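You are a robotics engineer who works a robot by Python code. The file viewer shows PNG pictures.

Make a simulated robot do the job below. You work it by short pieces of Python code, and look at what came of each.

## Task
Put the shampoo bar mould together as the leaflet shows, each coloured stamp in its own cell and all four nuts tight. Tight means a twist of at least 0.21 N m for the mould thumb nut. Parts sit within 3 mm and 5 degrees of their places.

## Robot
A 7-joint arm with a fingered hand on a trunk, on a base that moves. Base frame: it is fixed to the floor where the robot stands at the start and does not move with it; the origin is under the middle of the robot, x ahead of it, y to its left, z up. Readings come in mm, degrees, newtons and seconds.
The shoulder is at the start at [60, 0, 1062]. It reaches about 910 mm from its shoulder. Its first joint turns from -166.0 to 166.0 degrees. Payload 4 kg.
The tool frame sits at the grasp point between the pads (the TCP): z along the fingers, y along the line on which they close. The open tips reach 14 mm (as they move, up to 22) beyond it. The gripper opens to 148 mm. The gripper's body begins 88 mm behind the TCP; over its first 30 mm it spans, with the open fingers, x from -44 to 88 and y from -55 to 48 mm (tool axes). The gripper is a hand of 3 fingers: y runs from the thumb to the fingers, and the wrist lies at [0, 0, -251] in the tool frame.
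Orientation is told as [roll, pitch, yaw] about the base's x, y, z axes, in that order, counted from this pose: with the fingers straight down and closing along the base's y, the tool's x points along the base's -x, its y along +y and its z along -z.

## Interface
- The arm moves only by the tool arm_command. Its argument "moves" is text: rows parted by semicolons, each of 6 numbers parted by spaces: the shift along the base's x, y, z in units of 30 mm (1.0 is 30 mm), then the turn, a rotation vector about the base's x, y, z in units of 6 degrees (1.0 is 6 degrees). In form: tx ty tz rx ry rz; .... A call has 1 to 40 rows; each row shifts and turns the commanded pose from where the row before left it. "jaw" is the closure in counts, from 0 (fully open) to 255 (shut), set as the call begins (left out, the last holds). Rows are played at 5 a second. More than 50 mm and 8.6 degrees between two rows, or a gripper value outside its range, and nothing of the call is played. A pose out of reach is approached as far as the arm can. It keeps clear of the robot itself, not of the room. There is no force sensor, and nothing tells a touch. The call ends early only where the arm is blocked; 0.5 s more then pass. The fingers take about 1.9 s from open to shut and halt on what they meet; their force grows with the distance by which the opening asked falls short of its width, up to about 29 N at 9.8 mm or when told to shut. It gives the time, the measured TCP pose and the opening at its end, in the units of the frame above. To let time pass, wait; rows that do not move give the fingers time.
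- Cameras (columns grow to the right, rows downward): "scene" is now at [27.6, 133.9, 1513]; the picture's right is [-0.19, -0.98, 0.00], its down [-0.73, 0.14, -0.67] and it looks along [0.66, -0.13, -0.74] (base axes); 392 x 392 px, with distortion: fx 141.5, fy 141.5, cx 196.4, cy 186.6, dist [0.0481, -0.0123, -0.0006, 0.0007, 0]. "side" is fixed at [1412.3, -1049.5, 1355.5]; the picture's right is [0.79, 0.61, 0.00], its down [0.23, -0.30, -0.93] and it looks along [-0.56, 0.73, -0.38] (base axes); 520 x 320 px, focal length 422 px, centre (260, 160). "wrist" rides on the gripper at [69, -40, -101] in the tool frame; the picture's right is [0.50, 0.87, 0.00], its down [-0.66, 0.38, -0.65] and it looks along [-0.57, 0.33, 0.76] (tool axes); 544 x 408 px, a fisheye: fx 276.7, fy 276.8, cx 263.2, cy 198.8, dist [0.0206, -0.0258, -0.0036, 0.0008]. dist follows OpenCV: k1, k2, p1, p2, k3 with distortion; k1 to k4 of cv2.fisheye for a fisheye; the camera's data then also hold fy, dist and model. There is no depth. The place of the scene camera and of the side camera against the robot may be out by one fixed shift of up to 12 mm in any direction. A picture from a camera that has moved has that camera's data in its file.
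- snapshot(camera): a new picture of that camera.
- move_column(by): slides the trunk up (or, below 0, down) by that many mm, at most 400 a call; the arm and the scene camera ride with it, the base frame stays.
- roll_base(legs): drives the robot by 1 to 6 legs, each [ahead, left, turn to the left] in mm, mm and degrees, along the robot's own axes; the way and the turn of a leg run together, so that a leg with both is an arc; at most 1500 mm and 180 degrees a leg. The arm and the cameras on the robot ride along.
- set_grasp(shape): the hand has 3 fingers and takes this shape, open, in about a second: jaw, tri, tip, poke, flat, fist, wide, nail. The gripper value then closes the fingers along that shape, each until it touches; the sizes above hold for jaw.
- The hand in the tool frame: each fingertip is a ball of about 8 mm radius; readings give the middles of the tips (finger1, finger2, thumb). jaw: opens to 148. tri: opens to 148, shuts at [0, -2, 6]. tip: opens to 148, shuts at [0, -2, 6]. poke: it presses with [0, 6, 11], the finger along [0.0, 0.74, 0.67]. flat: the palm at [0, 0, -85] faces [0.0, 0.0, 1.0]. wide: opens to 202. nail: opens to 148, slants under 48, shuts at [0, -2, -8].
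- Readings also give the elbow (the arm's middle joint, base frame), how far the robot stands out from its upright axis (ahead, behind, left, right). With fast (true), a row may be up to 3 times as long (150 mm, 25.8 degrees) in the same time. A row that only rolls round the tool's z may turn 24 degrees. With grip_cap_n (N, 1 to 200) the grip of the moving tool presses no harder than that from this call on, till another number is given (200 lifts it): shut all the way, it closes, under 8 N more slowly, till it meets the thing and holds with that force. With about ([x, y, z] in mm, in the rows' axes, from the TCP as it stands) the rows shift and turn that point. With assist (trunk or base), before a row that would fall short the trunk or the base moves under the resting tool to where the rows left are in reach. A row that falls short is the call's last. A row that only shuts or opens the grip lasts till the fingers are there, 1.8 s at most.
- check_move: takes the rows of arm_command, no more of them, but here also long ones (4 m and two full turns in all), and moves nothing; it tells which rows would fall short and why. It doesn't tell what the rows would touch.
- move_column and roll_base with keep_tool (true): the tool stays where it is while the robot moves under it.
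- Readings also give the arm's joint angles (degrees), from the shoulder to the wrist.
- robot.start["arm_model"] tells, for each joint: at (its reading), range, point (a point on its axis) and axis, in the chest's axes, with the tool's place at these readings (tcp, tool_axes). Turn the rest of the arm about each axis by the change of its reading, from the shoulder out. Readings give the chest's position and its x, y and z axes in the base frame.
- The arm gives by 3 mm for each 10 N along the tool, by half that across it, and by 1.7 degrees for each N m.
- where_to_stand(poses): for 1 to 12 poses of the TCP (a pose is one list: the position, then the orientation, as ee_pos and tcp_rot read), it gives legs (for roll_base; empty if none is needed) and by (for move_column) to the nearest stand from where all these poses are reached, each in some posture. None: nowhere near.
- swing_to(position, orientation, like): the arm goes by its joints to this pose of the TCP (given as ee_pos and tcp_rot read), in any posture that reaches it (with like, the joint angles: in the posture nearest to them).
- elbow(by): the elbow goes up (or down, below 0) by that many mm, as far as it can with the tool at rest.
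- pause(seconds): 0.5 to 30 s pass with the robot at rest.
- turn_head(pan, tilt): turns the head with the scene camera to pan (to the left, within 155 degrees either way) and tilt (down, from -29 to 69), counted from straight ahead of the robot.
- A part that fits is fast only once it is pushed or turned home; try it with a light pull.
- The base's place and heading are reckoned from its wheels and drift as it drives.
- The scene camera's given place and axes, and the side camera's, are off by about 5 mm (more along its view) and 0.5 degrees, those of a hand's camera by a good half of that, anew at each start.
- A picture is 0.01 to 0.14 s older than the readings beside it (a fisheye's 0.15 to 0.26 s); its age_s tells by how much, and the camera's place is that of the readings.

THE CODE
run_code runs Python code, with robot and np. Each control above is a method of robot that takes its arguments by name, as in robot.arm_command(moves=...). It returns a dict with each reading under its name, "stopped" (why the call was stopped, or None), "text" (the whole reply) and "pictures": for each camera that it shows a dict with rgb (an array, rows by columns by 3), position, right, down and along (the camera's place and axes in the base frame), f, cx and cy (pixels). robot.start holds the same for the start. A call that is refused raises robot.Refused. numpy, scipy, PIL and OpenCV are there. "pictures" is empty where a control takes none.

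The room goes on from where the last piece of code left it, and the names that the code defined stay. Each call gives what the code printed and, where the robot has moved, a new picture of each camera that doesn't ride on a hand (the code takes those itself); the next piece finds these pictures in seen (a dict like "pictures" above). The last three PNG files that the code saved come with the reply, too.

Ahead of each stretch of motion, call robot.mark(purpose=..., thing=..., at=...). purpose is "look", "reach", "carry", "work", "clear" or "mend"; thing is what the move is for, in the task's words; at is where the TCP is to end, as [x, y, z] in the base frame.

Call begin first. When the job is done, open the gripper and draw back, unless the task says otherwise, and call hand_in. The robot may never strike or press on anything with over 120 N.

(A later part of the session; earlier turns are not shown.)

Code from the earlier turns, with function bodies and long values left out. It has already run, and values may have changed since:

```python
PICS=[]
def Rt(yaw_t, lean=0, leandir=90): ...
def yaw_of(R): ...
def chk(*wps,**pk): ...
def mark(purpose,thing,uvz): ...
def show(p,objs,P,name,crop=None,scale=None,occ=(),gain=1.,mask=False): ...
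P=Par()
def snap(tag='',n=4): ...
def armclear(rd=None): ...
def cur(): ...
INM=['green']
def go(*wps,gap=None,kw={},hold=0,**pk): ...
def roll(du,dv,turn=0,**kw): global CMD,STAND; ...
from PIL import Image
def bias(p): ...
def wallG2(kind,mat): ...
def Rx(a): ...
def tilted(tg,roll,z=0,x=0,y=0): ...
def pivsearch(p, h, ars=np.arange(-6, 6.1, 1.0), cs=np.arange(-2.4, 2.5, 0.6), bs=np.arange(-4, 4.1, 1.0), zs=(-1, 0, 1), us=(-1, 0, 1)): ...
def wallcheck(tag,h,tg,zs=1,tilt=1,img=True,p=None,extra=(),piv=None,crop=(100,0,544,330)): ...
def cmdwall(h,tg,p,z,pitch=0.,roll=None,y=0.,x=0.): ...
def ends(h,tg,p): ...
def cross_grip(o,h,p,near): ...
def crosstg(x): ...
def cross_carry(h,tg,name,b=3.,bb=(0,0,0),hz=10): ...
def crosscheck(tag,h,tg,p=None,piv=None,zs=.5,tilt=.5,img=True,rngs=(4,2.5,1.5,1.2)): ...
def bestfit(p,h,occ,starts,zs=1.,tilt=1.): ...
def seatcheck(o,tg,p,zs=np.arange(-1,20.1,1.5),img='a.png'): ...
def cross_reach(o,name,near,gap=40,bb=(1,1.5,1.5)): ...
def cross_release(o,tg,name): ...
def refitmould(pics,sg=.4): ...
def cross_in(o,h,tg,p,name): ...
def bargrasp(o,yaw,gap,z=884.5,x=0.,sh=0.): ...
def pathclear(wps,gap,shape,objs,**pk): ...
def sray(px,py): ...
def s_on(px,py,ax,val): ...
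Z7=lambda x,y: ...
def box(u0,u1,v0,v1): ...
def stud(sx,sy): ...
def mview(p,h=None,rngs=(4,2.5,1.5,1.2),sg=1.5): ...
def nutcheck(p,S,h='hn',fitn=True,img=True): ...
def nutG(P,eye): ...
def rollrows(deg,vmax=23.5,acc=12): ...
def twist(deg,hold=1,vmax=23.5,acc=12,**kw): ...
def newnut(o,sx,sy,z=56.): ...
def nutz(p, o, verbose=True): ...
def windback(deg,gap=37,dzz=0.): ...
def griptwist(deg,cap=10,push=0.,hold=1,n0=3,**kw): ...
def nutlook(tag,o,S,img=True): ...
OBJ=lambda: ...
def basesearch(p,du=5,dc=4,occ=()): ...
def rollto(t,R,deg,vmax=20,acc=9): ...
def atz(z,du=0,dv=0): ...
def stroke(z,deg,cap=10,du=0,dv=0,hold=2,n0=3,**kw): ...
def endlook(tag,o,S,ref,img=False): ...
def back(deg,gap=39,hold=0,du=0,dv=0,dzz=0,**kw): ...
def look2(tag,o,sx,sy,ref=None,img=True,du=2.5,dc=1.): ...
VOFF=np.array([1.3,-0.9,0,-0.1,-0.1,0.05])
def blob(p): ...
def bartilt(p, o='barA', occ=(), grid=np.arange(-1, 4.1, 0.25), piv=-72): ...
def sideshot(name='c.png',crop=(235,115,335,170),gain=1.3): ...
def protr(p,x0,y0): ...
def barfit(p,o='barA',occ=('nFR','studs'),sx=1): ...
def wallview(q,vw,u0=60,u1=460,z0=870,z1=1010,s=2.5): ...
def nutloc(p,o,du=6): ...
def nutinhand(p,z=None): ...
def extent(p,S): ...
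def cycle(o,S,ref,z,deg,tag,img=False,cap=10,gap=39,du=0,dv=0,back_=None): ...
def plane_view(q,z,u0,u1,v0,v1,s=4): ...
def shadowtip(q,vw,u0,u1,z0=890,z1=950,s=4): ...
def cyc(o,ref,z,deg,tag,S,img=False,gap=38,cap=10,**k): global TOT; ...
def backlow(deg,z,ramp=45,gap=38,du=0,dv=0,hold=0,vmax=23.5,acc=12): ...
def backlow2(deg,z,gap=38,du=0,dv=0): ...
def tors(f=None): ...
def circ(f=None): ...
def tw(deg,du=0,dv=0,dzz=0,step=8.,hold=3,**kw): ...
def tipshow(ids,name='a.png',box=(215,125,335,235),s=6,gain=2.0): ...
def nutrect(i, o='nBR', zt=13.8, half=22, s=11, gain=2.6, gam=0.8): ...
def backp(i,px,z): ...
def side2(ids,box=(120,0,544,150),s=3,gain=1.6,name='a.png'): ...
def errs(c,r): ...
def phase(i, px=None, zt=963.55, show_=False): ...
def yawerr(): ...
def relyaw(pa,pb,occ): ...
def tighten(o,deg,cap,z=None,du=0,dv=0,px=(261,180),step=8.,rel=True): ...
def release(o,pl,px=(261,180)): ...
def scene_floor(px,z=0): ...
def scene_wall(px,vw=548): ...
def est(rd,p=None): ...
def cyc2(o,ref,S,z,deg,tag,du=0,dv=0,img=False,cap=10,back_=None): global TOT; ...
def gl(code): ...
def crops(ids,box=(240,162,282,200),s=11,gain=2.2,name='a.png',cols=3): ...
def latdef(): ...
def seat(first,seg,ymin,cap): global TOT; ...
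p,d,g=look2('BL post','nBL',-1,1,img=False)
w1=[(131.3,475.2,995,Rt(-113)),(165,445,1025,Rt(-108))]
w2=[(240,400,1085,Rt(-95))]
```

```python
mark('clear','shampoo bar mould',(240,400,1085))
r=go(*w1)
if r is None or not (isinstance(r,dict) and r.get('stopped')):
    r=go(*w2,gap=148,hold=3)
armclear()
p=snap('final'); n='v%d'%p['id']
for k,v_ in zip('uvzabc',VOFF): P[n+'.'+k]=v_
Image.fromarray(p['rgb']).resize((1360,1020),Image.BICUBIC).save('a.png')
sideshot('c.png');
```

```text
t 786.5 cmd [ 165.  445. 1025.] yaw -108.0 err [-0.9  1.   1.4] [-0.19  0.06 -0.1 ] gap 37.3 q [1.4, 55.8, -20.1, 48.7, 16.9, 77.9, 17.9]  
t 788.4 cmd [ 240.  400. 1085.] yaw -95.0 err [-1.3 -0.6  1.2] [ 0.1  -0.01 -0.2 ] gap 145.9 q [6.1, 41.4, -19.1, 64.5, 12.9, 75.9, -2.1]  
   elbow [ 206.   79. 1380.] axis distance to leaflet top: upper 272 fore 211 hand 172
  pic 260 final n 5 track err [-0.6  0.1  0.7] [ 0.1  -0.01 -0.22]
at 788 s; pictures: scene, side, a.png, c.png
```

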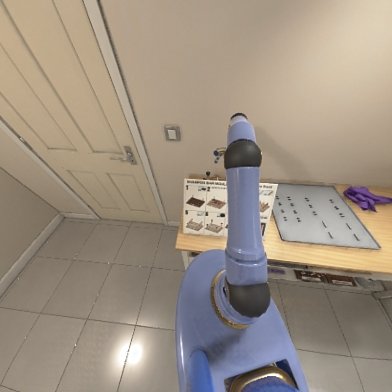

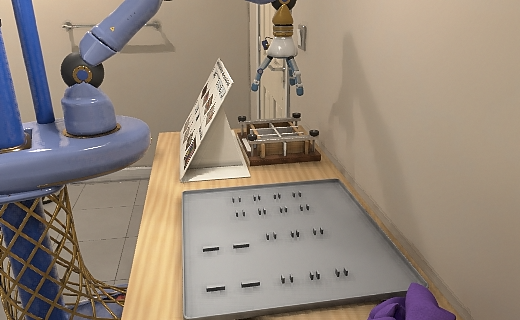

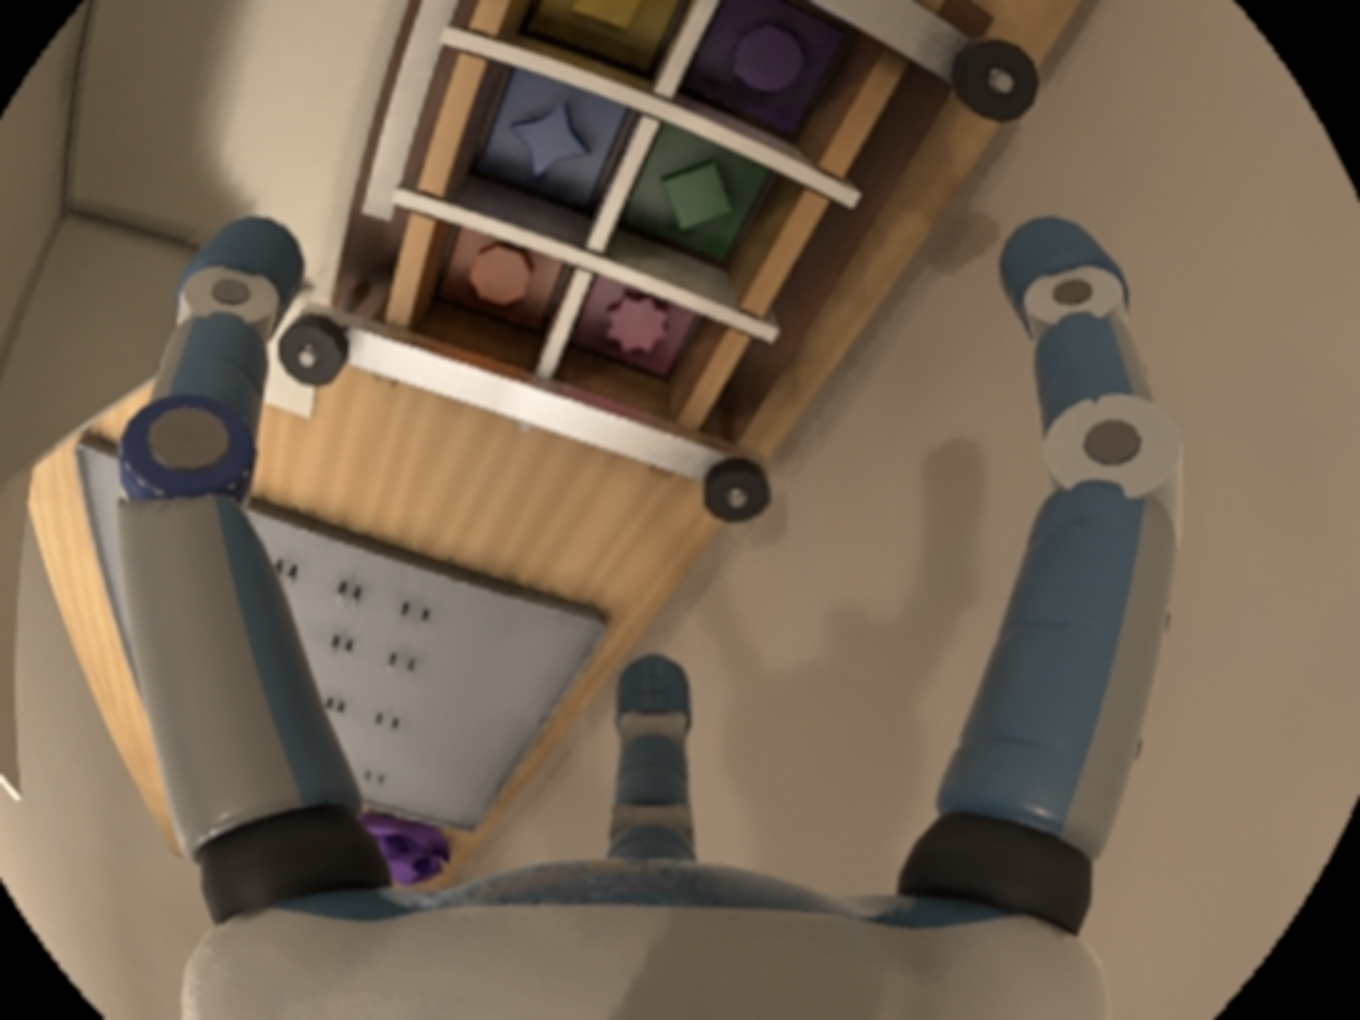

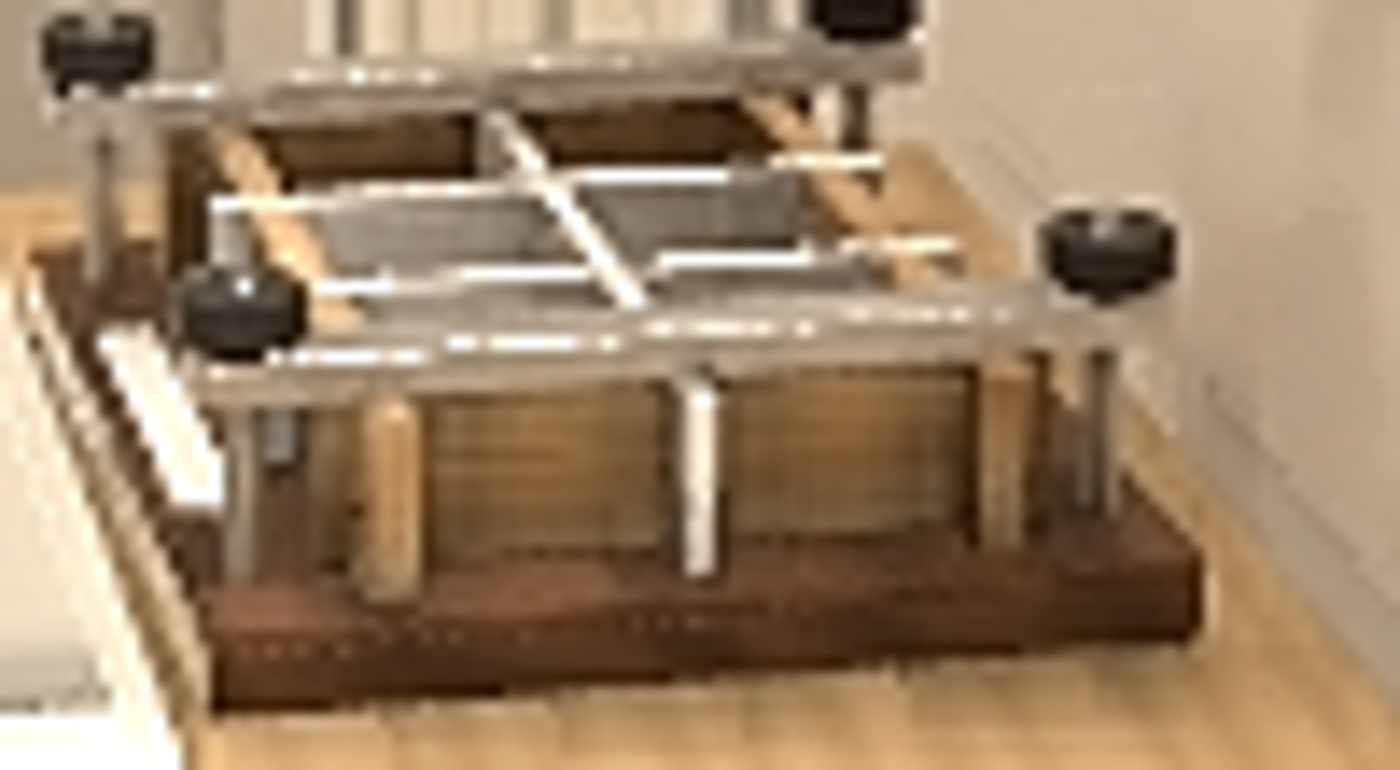

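```python
basesearch(p,du=3,dc=1.)
show(p,['base','studs','strip']+list(INM),P,'a.png',crop=(90,0,440,230),gain=1.5)
s0=robot.start['pictures']['side']['rgb']; s1=robot.snapshot(camera='side')['pictures']['side']['rgb']
Image.fromarray(np.vstack([s0,s1])).resize((1040,1280),Image.BICUBIC).save('b.png')
print({i:PICS[i].get('tag') for i in sorted(PICS)[:25]})
import glob; print(sorted(glob.glob('*.png')))
```

```text
base [233.32 383.12   1.36] score 0.66
Traceback (most recent call last):
  File "code307", line 5, in <module>
    print({i:PICS[i].get('tag') for i in sorted(PICS)[:25]})
                                         ~~~~~~^^^^^^
TypeError: '<' not supported between instances of 'dict' and 'dict'
at 788 s; pictures: a.png, b.png
```

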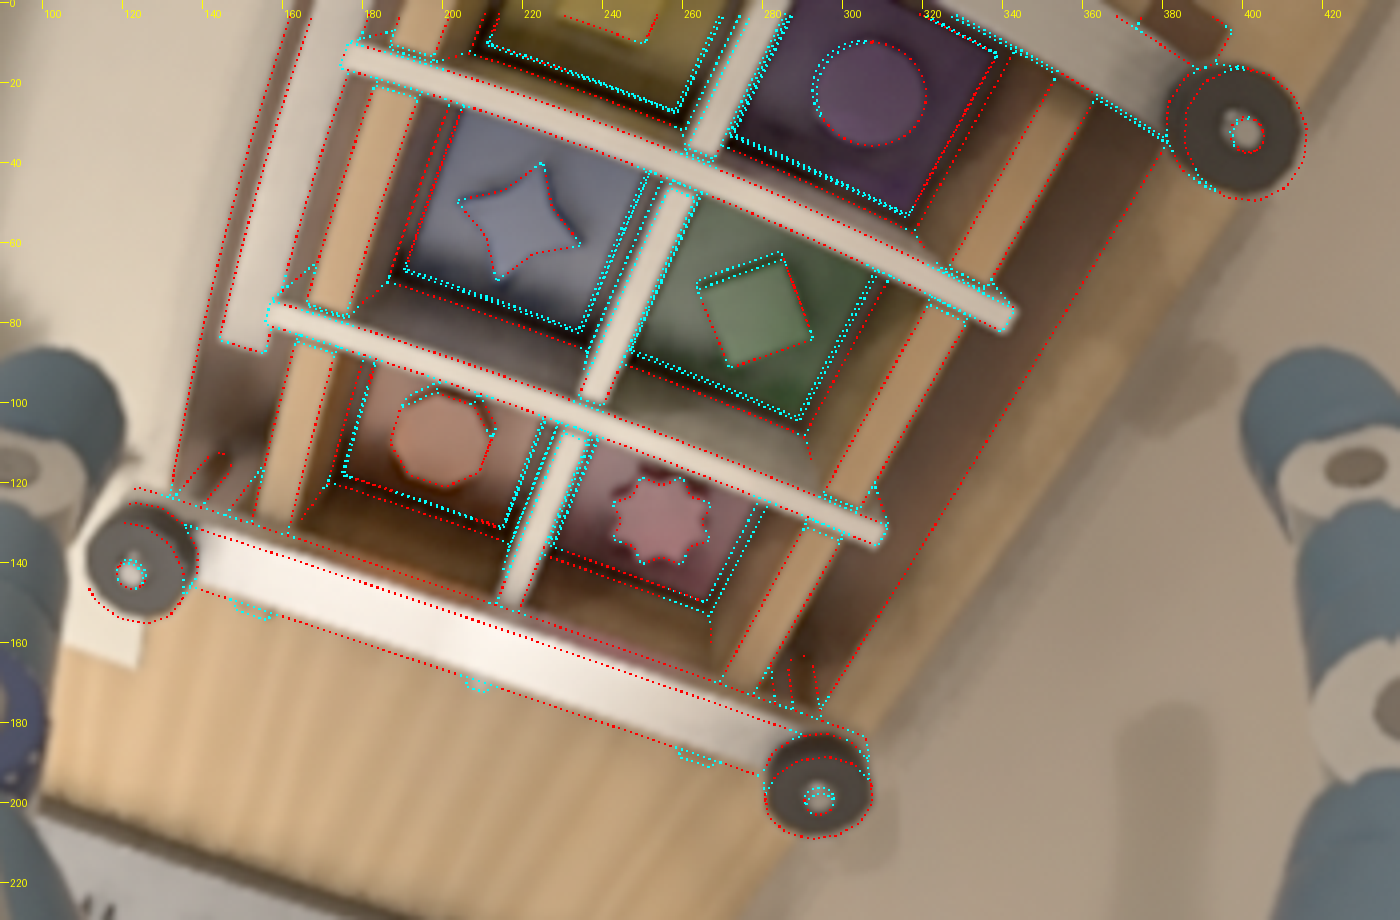

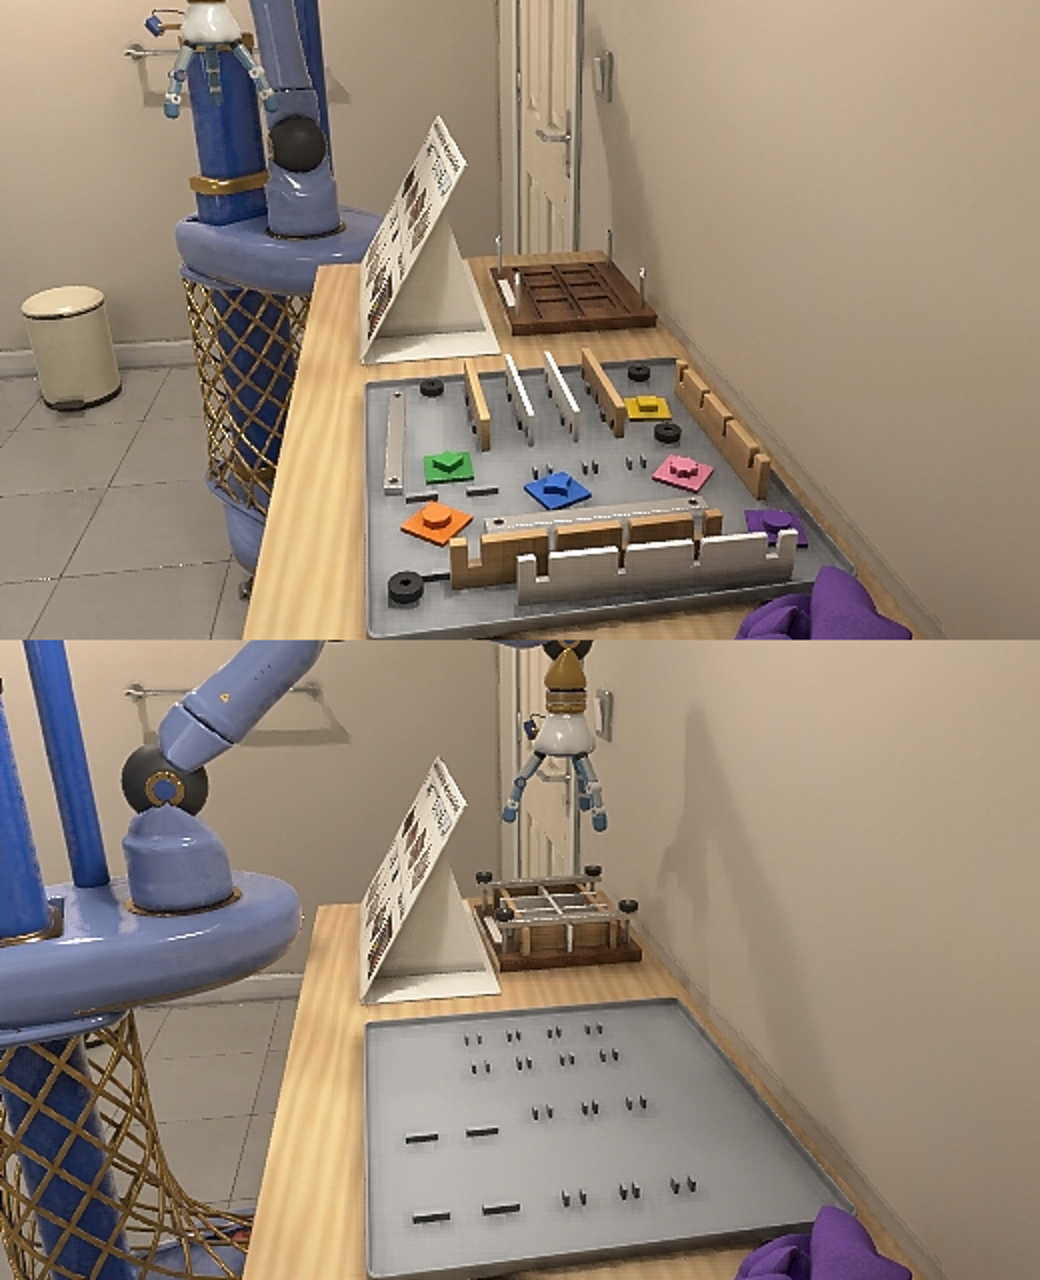

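```python
print([(q['id'],q.get('tag')) for q in PICS[:30]])
import glob; print(sorted(glob.glob('*.png')))
s=robot.start['pictures']; print(list(s))
im=[]
for q in PICS[:6]:
    a=q['rgb']; im.append(np.array(Image.fromarray(a).resize((544,408))))
Image.fromarray(np.vstack([np.hstack(im[:3]),np.hstack(im[3:6])])).save('a.png')
```

```text
[(0, 'start'), (1, 'stand1'), (2, 'green hover'), (3, 'green low'), (4, 'green low again'), (5, 'green low 2'), (6, 'green gripped'), (7, 'green lifted'), (8, 'green set down'), (9, 'green gripped 2'), (10, 'nail 38'), (11, 'nail down'), (12, 'nail gripped'), (13, 'green lifted 2'), (14, 'over mould'), (15, 'green hover'), (16, 'green hover 2'), (17, 'green in'), (18, 'green placed'), (19, 'orange hover'), (20, 'orange down'), (21, 'orange gripped'), (22, 'orange hover'), (23, 'orange hover 2'), (24, 'orange in'), (25, 'blue hover'), (26, 'blue down'), (27, 'blue gripped'), (28, 'blue hover'), (29, 'blue hover 2')]
['a.png', 'b.png', 'c.png']
['scene', 'wrist', 'side']
at 788 s; pictures: a.png
```

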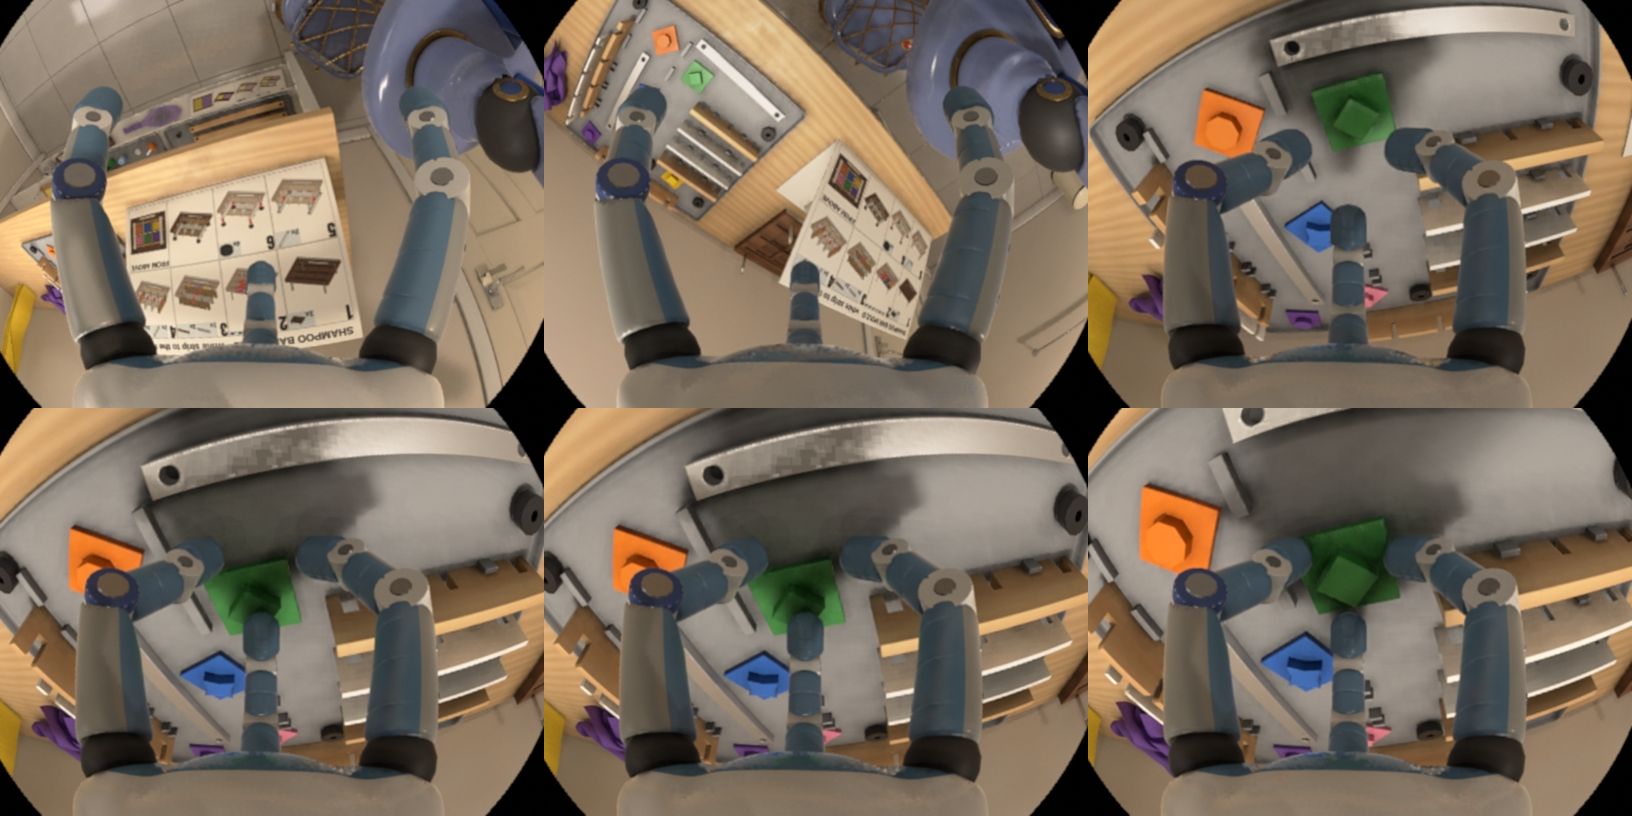

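```python
a=PICS[0]['rgb'][195:285,115:185][::-1,::-1]
Image.fromarray(np.ascontiguousarray(a)).resize((70*12,90*12),Image.BICUBIC).save('a.png')
print({o:(round(float(P[o+'.u']),1),round(float(P[o+'.v']),1),round(float(P[o+'.c']),1)) for o in INM[:6]})
print('mould moved', np.hypot(P['base.u']-255.3,P['base.v']-403.2))
```

```text
{'green': (-0.5, 31.7, 0.0), 'orange': (64.5, -32.4, 0.3), 'blue': (-0.3, -32.5, 0.0), 'yellow': (-64.5, -32.5, 0.0), 'purple': (-64.7, 32.5, 0.0), 'pink': (64.9, 33.2, 0.0)}
mould moved 29.769869642482973
at 788 s; pictures: a.png
```

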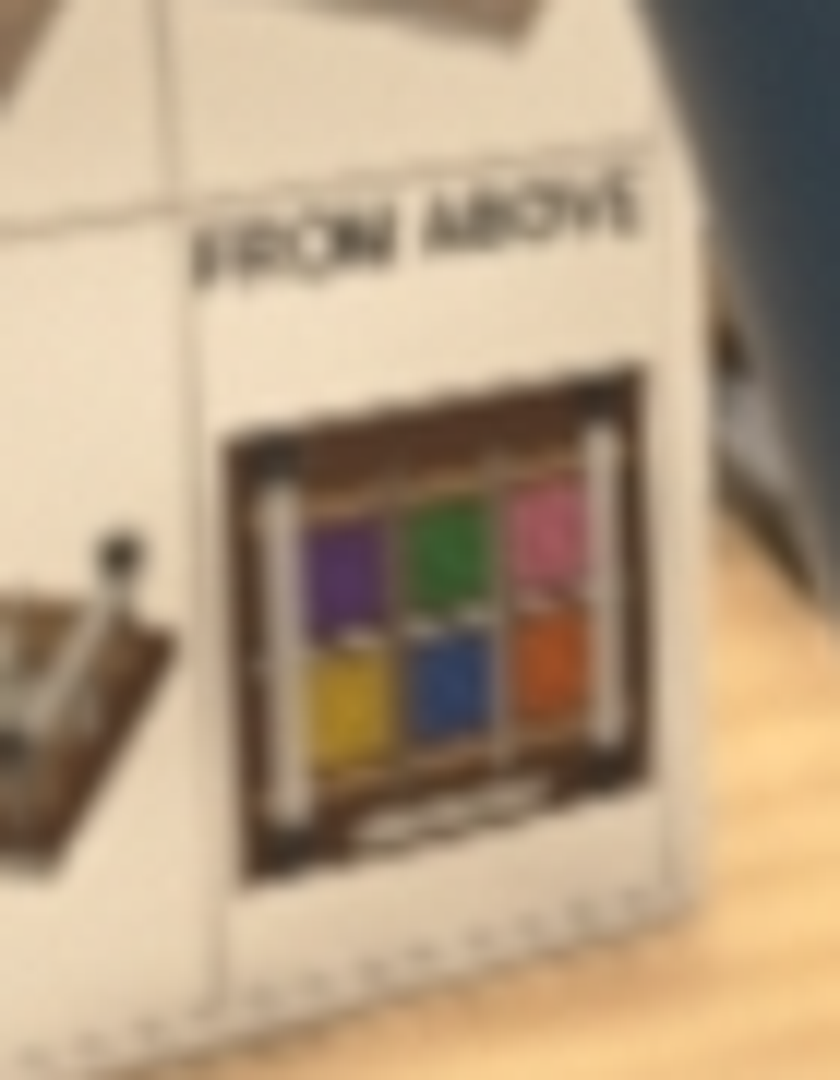

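Request:
hand_in()

```text
Handed in.
```

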